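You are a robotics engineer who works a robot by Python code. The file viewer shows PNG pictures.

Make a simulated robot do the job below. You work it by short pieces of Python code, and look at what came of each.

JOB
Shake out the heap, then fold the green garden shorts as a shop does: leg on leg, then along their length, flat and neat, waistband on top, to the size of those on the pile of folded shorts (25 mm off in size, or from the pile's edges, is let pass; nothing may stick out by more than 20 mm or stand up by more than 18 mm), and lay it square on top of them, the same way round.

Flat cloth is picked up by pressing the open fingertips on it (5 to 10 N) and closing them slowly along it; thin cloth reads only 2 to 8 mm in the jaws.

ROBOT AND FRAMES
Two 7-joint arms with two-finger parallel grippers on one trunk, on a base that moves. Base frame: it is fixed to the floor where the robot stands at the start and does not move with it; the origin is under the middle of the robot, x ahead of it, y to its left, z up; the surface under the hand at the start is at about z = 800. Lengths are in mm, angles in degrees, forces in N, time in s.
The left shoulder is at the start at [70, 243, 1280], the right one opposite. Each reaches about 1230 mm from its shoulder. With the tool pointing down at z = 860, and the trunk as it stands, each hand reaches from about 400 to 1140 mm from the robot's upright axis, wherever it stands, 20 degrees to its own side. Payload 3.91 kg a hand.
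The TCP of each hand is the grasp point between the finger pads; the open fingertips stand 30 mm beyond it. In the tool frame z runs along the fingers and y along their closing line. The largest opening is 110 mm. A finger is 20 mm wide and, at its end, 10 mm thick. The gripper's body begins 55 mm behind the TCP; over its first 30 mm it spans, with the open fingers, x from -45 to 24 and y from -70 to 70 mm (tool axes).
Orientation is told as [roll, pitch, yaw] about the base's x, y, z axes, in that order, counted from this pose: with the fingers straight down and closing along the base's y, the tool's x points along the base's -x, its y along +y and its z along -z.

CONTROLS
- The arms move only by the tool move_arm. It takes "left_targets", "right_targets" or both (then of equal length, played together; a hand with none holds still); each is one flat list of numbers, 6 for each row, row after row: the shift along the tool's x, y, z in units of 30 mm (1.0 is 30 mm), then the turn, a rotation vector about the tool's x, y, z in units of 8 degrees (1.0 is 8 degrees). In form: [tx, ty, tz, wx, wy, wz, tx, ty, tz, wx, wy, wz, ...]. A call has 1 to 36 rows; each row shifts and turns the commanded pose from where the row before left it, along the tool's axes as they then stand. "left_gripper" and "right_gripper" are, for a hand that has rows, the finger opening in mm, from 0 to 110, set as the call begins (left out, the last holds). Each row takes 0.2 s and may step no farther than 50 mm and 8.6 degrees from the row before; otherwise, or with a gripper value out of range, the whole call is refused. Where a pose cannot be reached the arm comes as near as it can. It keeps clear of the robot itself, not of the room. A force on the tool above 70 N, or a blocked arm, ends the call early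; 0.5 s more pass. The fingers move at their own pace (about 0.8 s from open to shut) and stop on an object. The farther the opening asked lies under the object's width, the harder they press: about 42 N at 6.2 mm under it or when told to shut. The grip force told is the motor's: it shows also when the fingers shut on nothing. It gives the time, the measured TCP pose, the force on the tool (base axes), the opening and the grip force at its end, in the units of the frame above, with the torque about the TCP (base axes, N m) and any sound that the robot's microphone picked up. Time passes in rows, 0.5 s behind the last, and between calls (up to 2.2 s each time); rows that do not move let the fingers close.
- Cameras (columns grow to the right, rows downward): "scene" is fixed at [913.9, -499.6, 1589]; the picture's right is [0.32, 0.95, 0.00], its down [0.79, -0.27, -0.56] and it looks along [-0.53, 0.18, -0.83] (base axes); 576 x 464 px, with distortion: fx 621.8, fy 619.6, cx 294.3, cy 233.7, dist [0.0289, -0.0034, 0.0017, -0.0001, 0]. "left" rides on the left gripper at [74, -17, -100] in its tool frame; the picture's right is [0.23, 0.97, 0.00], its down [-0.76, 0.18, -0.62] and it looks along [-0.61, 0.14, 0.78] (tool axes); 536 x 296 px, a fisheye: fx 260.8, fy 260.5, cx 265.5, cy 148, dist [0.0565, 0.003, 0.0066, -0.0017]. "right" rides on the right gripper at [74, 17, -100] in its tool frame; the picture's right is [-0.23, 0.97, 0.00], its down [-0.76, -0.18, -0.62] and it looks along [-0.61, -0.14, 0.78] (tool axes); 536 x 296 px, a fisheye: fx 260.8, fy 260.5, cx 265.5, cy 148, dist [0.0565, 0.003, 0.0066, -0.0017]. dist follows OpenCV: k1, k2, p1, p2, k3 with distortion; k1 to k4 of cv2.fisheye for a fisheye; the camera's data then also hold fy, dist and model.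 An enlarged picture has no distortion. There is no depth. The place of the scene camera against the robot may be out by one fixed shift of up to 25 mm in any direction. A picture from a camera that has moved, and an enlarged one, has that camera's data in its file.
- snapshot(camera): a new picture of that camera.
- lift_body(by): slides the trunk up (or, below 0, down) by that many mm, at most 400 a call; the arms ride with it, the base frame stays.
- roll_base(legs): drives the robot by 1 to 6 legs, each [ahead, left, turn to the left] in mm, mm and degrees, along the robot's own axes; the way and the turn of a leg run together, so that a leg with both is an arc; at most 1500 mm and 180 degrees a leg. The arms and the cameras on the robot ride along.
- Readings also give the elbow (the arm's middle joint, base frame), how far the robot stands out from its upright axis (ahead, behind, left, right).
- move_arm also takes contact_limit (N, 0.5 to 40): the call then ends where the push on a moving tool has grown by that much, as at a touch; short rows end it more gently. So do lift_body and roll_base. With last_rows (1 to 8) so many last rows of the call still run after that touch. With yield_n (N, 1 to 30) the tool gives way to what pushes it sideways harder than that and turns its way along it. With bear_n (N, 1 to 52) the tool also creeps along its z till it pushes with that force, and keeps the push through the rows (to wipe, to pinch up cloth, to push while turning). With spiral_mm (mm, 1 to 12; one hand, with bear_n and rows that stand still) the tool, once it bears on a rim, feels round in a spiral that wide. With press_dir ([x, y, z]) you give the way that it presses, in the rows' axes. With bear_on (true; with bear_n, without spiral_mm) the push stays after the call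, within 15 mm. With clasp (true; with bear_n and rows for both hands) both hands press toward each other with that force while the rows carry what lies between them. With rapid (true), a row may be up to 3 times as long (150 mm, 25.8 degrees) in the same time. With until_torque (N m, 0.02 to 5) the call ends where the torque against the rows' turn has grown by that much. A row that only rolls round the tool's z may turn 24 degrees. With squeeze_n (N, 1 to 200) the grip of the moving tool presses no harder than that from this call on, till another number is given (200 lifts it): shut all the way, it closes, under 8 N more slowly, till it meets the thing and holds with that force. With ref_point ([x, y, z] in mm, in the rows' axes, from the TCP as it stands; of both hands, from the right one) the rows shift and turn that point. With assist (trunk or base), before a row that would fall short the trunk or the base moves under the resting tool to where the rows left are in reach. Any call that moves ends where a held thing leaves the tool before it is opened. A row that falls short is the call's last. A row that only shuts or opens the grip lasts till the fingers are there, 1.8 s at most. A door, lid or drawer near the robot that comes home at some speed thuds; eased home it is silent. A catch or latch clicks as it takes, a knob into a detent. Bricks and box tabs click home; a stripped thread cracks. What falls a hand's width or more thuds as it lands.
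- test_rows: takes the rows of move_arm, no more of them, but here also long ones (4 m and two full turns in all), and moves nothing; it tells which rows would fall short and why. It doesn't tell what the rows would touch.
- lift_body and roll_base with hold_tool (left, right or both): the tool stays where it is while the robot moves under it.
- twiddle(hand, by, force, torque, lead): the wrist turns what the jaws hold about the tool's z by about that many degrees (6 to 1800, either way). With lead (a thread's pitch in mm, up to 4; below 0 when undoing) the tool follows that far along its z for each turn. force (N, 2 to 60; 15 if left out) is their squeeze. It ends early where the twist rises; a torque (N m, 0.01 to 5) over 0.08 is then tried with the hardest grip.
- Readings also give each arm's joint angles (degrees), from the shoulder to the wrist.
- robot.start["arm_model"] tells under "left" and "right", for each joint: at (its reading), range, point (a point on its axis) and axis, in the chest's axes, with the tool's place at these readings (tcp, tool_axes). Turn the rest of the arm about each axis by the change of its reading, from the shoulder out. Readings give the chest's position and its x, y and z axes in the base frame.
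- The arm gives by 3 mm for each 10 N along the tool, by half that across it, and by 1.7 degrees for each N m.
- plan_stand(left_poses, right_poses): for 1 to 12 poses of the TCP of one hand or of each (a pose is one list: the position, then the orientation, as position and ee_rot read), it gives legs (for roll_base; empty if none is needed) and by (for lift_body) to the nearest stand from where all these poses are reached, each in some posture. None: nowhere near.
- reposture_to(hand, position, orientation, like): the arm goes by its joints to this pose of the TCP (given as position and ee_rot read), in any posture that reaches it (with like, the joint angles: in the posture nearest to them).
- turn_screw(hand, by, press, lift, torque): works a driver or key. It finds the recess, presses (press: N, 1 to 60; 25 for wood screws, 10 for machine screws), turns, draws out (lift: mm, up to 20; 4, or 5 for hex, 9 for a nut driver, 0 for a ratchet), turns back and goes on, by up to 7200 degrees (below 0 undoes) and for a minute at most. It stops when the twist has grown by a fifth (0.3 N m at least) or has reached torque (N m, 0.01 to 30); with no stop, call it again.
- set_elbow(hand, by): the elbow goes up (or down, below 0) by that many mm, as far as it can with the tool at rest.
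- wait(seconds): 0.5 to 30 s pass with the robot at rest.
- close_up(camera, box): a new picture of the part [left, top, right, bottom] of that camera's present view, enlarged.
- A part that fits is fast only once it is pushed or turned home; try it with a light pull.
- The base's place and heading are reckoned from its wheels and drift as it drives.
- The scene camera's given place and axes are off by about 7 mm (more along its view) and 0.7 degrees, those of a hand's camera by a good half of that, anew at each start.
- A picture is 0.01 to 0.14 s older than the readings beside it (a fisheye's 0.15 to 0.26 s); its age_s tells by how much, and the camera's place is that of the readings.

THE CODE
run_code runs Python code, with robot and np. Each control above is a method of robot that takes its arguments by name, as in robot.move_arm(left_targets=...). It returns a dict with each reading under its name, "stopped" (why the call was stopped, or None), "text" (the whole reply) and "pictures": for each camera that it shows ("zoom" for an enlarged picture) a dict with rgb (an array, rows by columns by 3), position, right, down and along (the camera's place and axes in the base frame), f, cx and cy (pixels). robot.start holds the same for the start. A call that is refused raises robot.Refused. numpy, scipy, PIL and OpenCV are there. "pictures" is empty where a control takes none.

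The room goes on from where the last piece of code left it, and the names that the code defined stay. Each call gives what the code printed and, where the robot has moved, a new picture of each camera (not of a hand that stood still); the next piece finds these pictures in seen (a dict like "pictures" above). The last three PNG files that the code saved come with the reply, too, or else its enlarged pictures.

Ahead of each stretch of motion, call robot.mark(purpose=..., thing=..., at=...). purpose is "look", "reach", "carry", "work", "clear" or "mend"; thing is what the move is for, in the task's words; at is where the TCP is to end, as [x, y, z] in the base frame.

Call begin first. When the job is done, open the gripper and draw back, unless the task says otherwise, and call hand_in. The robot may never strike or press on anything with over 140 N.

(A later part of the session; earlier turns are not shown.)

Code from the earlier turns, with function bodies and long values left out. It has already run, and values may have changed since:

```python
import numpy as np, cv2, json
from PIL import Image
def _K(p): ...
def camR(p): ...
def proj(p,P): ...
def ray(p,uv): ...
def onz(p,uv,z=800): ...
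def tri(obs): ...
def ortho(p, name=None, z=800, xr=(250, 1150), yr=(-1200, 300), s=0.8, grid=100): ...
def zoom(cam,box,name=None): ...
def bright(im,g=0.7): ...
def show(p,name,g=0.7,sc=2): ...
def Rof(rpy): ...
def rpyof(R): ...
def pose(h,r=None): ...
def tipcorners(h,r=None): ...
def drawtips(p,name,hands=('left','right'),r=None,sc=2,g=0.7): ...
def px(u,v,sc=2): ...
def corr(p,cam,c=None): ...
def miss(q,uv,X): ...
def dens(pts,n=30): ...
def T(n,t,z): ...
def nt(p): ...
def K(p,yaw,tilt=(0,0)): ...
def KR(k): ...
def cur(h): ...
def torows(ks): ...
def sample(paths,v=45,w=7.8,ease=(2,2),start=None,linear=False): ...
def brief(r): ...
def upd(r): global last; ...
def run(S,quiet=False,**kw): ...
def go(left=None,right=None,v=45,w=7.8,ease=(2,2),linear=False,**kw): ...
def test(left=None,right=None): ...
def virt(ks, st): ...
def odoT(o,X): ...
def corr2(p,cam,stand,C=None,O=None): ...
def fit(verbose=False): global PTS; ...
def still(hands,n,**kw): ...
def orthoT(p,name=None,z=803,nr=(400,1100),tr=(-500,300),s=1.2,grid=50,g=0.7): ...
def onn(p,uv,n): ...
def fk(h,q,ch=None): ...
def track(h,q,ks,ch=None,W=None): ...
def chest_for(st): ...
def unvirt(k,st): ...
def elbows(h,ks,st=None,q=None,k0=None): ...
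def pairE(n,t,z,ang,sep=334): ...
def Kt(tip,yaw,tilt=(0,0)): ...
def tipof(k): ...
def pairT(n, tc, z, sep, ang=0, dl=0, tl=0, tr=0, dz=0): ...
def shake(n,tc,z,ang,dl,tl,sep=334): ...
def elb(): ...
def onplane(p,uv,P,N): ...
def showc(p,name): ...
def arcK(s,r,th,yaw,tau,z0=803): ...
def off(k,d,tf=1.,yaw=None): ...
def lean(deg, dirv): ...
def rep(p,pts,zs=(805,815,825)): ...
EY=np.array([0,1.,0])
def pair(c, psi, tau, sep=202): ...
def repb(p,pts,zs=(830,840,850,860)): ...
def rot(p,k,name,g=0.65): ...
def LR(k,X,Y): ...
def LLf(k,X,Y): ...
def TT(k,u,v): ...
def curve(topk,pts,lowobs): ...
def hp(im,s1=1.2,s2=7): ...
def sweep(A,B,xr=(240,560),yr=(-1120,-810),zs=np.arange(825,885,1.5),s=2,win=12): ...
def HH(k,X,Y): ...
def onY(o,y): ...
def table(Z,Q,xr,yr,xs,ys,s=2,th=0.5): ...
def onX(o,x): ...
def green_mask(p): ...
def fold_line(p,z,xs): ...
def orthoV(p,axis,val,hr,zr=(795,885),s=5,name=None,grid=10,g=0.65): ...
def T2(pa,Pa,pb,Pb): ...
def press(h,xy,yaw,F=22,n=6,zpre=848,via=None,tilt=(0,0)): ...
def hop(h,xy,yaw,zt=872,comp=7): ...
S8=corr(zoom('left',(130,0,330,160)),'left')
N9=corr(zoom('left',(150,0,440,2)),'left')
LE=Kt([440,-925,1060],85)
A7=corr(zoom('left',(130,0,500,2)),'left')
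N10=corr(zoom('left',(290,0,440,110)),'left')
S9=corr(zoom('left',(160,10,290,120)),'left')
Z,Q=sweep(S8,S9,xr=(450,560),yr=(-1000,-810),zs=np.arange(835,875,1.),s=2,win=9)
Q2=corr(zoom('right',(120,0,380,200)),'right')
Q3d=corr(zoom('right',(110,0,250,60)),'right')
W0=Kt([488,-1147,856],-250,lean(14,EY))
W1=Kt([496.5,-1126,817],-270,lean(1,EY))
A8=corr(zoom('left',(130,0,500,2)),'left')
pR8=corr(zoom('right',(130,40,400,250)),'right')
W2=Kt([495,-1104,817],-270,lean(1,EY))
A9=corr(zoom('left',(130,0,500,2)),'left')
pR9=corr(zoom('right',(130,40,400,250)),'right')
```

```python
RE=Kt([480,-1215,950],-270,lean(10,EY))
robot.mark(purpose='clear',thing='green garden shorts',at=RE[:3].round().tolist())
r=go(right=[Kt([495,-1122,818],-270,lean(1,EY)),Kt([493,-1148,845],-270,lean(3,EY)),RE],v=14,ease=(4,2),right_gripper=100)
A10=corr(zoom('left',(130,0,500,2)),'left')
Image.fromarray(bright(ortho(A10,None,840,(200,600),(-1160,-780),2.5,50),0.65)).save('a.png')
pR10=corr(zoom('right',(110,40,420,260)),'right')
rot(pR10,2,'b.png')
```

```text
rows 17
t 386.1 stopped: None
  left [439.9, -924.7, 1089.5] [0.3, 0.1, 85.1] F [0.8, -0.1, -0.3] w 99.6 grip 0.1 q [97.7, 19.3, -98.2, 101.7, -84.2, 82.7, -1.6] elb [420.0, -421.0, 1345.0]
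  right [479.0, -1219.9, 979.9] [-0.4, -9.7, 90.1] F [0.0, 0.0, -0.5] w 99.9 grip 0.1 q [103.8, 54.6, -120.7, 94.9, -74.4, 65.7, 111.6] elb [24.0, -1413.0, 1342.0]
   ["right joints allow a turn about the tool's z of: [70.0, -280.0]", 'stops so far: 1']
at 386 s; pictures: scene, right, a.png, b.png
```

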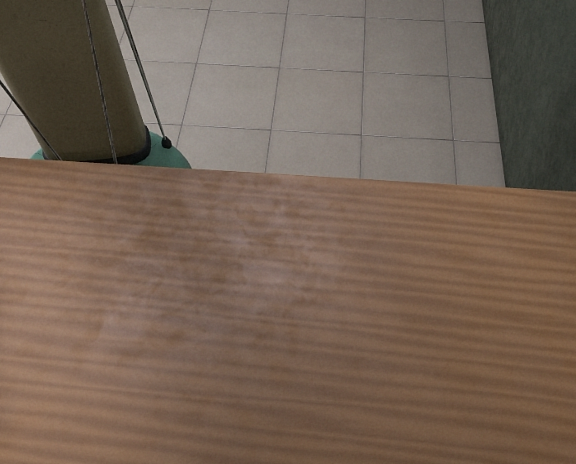

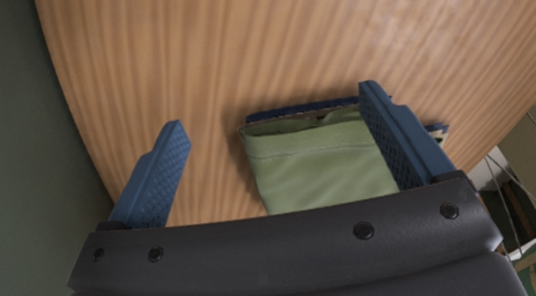

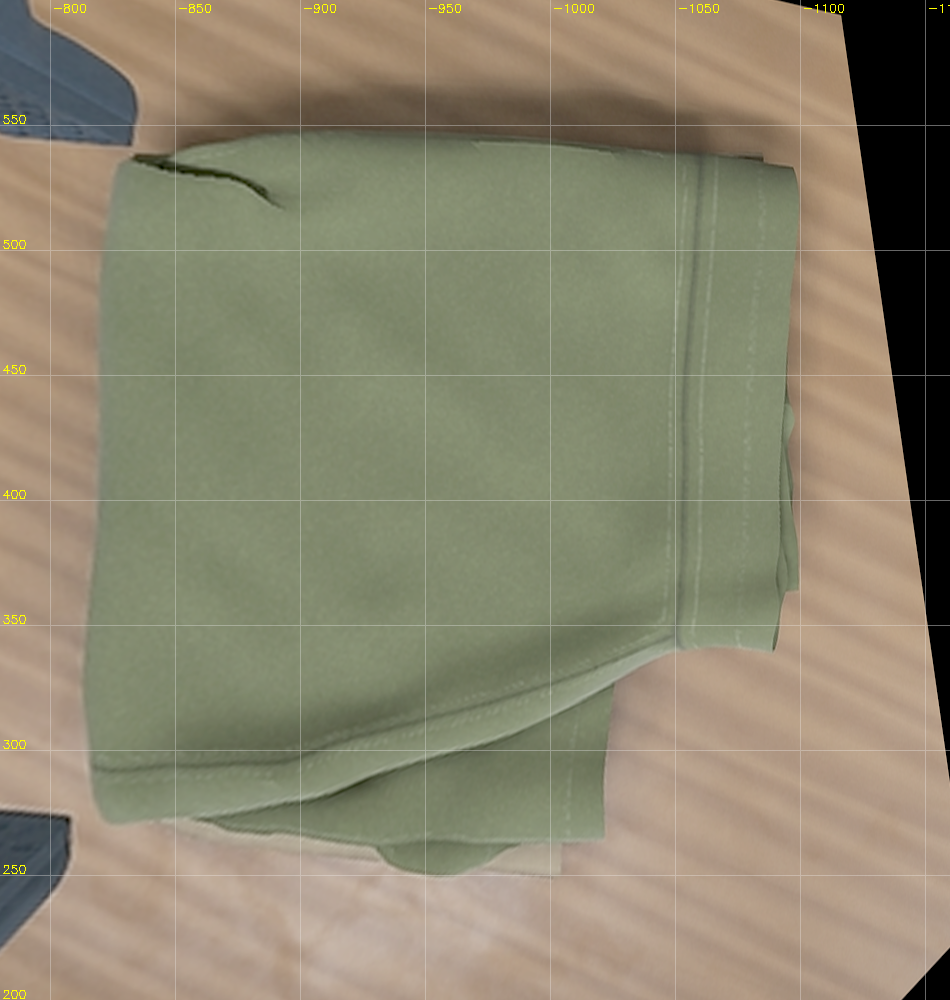

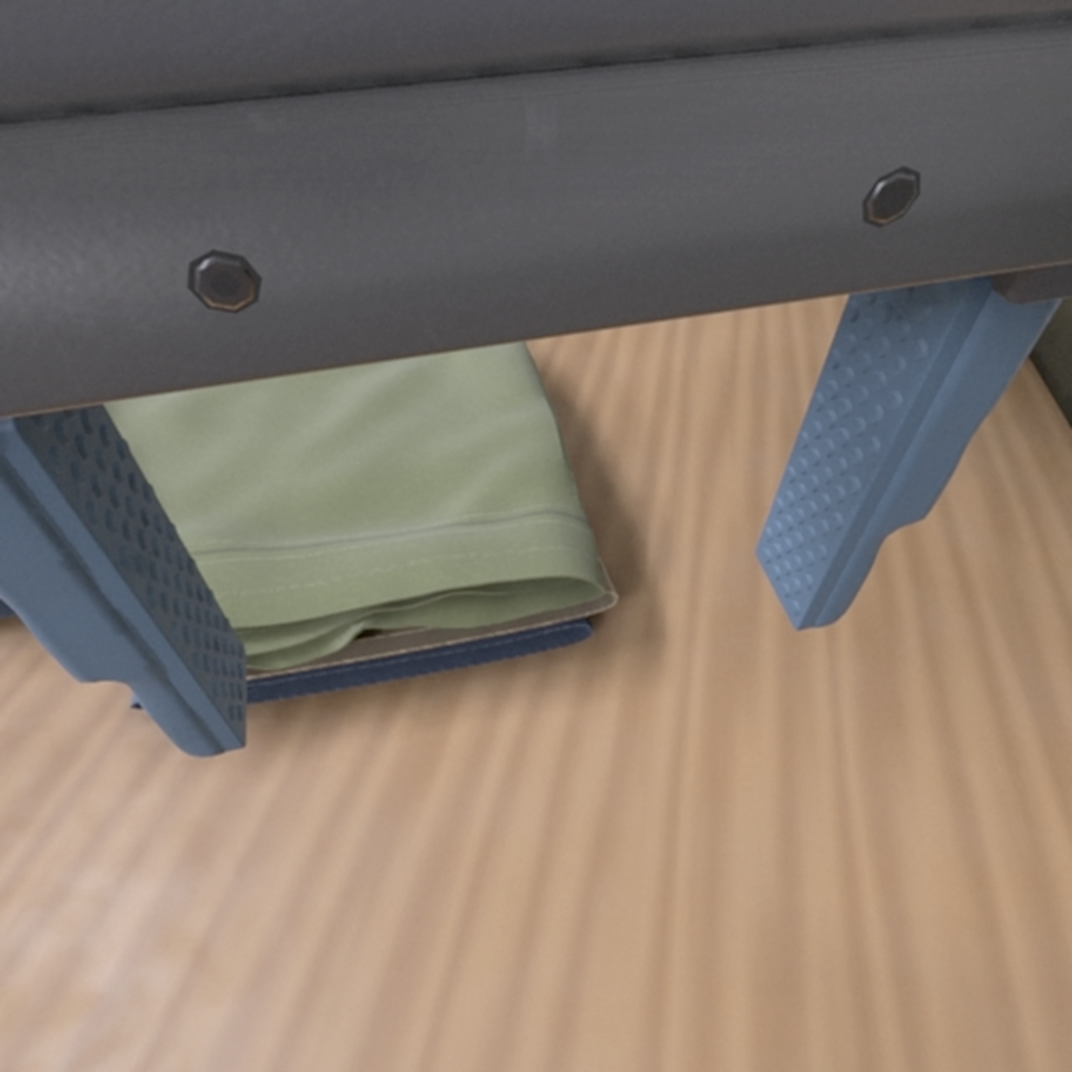

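```python
pR11=corr(zoom('right',(220,90,380,215)),'right')
Image.fromarray(orthoV(pR11,'y',-1097,(400,560),s=6)).save('a.png')
rot(pR11,2,'b.png')
print('corner',T2(A10,(533,-1097.5,840),pR11,(534,-1097,838)))
F1=corr(zoom('left',(150,0,330,2)),'left')
rot(F1,0,'c.png')
Z,Q=sweep(pR11,F1,xr=(420,560),yr=(-1110,-930),zs=np.arange(830,872,1.),s=2,win=10)
table(Z,Q,(420,560),(-1110,-930),range(540,425,-10),range(-950,-1100,-12),th=0.4)
```

```text
corner (array([  533.5, -1097.9,   838.9]), [0.2, 0.2])
      950  962  974  986  998 1010 1022 1034 1046 1058 1070 1082 1094
540    843  841  837  845  852  859  865    .    .    .    .    .    .
530    851  850  843  846  852  859  865    .    .    .    .    .    .
520    851  862  856    .  858  864  863    .    .    .    .    .    .
510      .    .    .    .    .  849  849  830    .    .    .    .    .
500      .    .    .    .    .  849    .    .    .    .    .    .    .
490      .  846    .    .    .    .  845  845    .    .    .    .    .
480      .    .    .    .    .    .    .  843    .    .    .    .    .
470      .    .    .    .  847    .    .  835    .    .    .    .    .
460    849  848  847    .    .    .    .    .    .    .    .    .    .
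450    849  854    .    .    .    .    .    .    .    .    .    .    .
440    849    .  848    .    .    .  855    .    .    .    .    .    .
430      .  851  848    .    .    .    .    .    .    .    .    .    .
at 386 s; pictures: a.png, b.png, c.png
```

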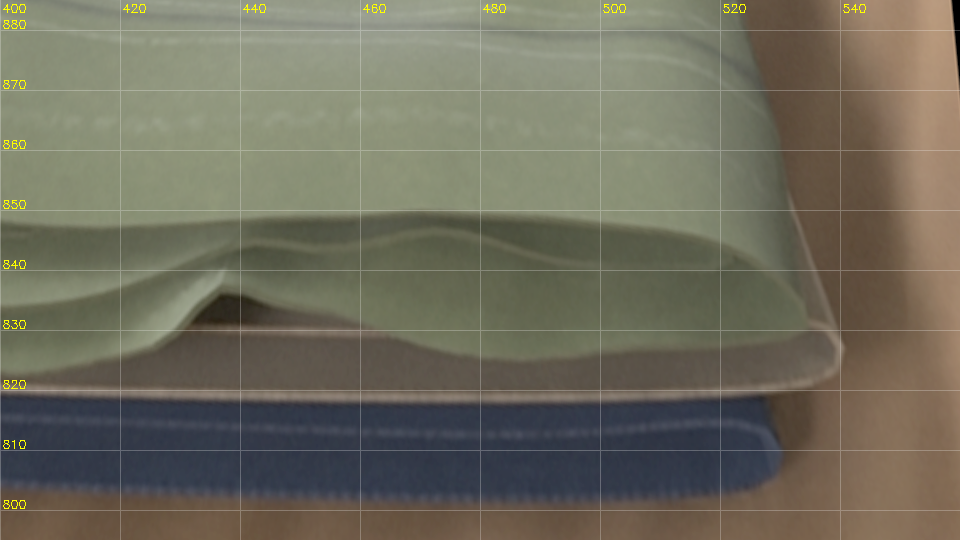

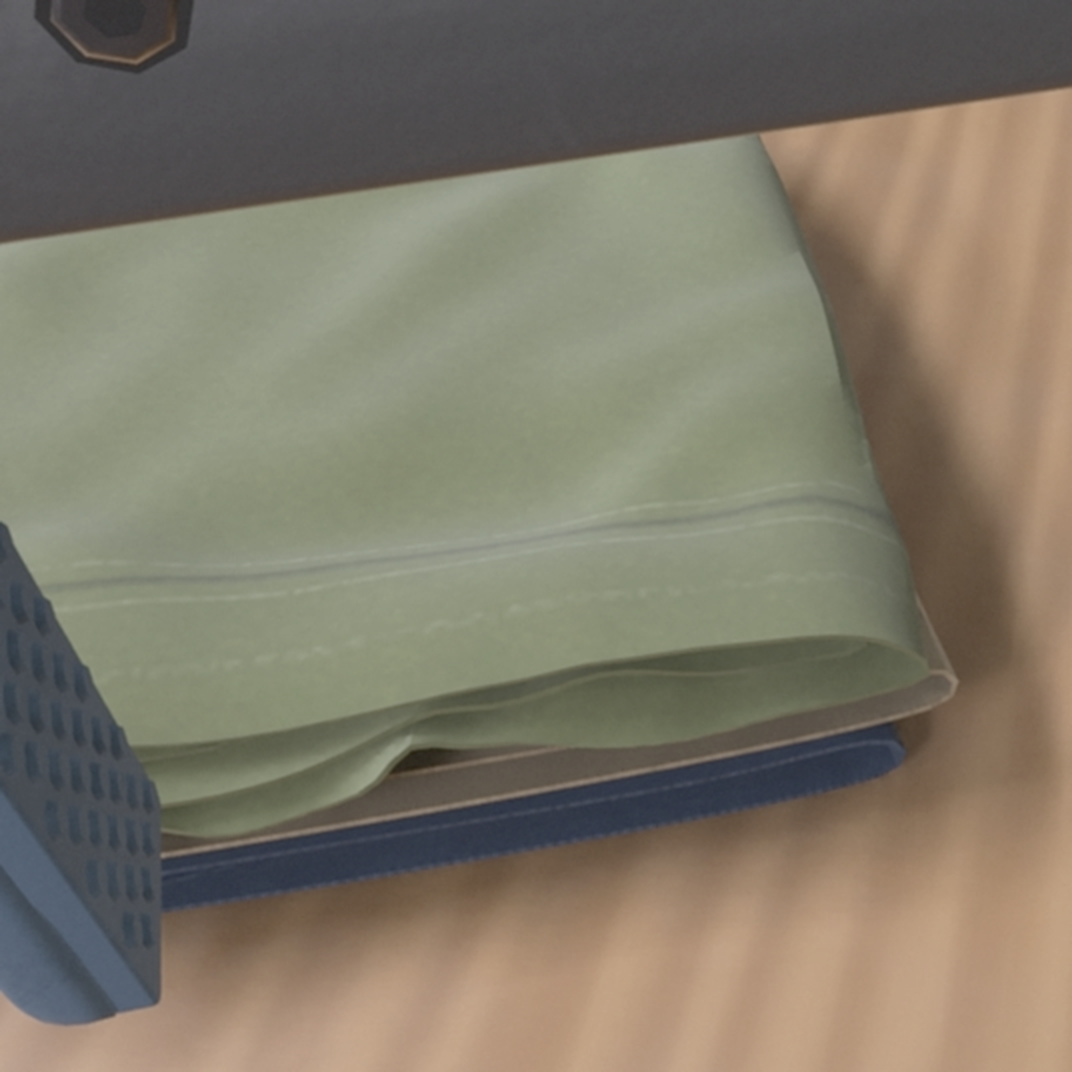

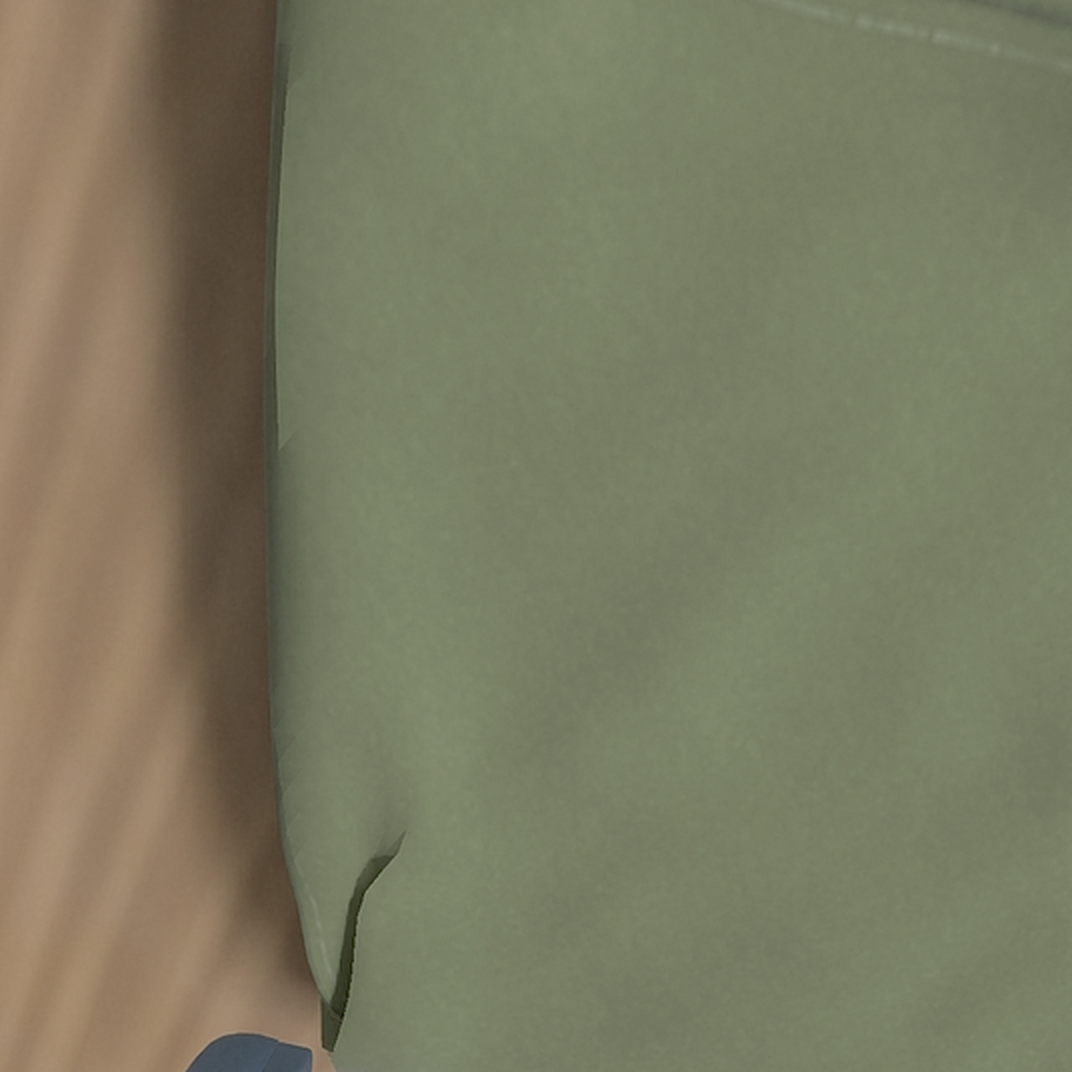

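```python
uvR=px(1071-800,1071-252)
print(tri([(pR11,uvR),(F1,px(282,448))]))
print(tri([(Q3d,proj(Q3d,np.array([[548,-845,823.]]))[0]),(F1,px(282,448))]))
print(tri([(Q3d,proj(Q3d,np.array([[548,-845,823.]]))[0]),(pR11,uvR)]))
Image.fromarray(np.vstack([orthoV(Q3d,'y',-975,(440,560),zr=(830,875),s=8,grid=5),orthoV(pR11,'y',-975,(440,560),zr=(830,875),s=8,grid=5)])).save('a.png')
```

```text
(array([ 540.3, -969. ,  848.4]), [0.2, 0.2])
(array([ 538.9, -969.1,  850. ]), [1.2, 1.2])
(array([ 538.2, -973.8,  851. ]), [0.8, 0.8])
at 386 s; pictures: a.png
```

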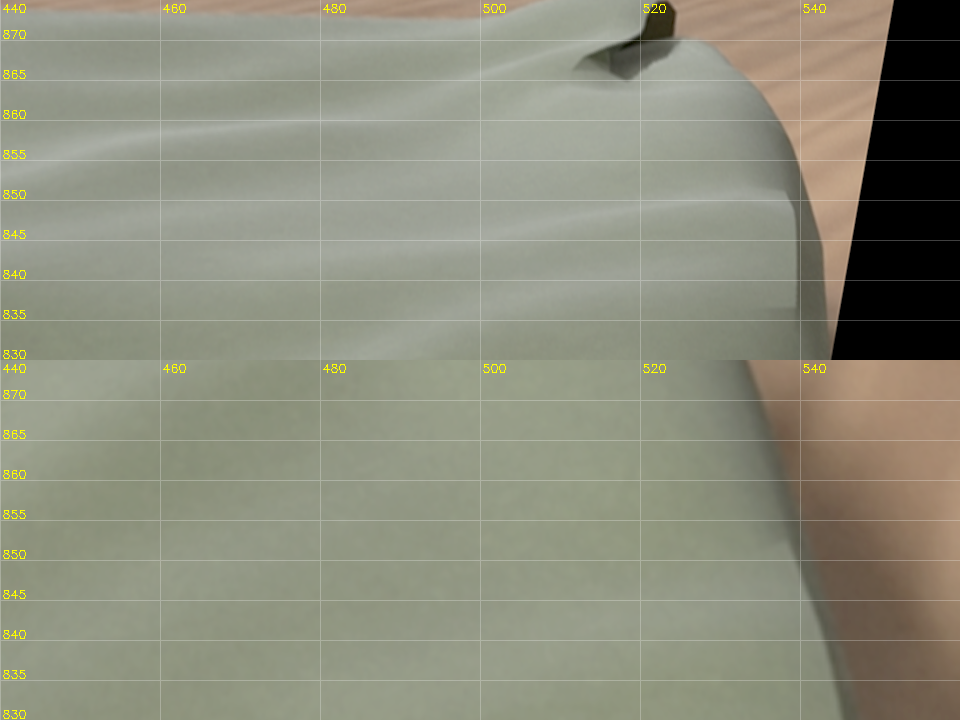

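Request:
hand_in()

```text
Handed in.
```

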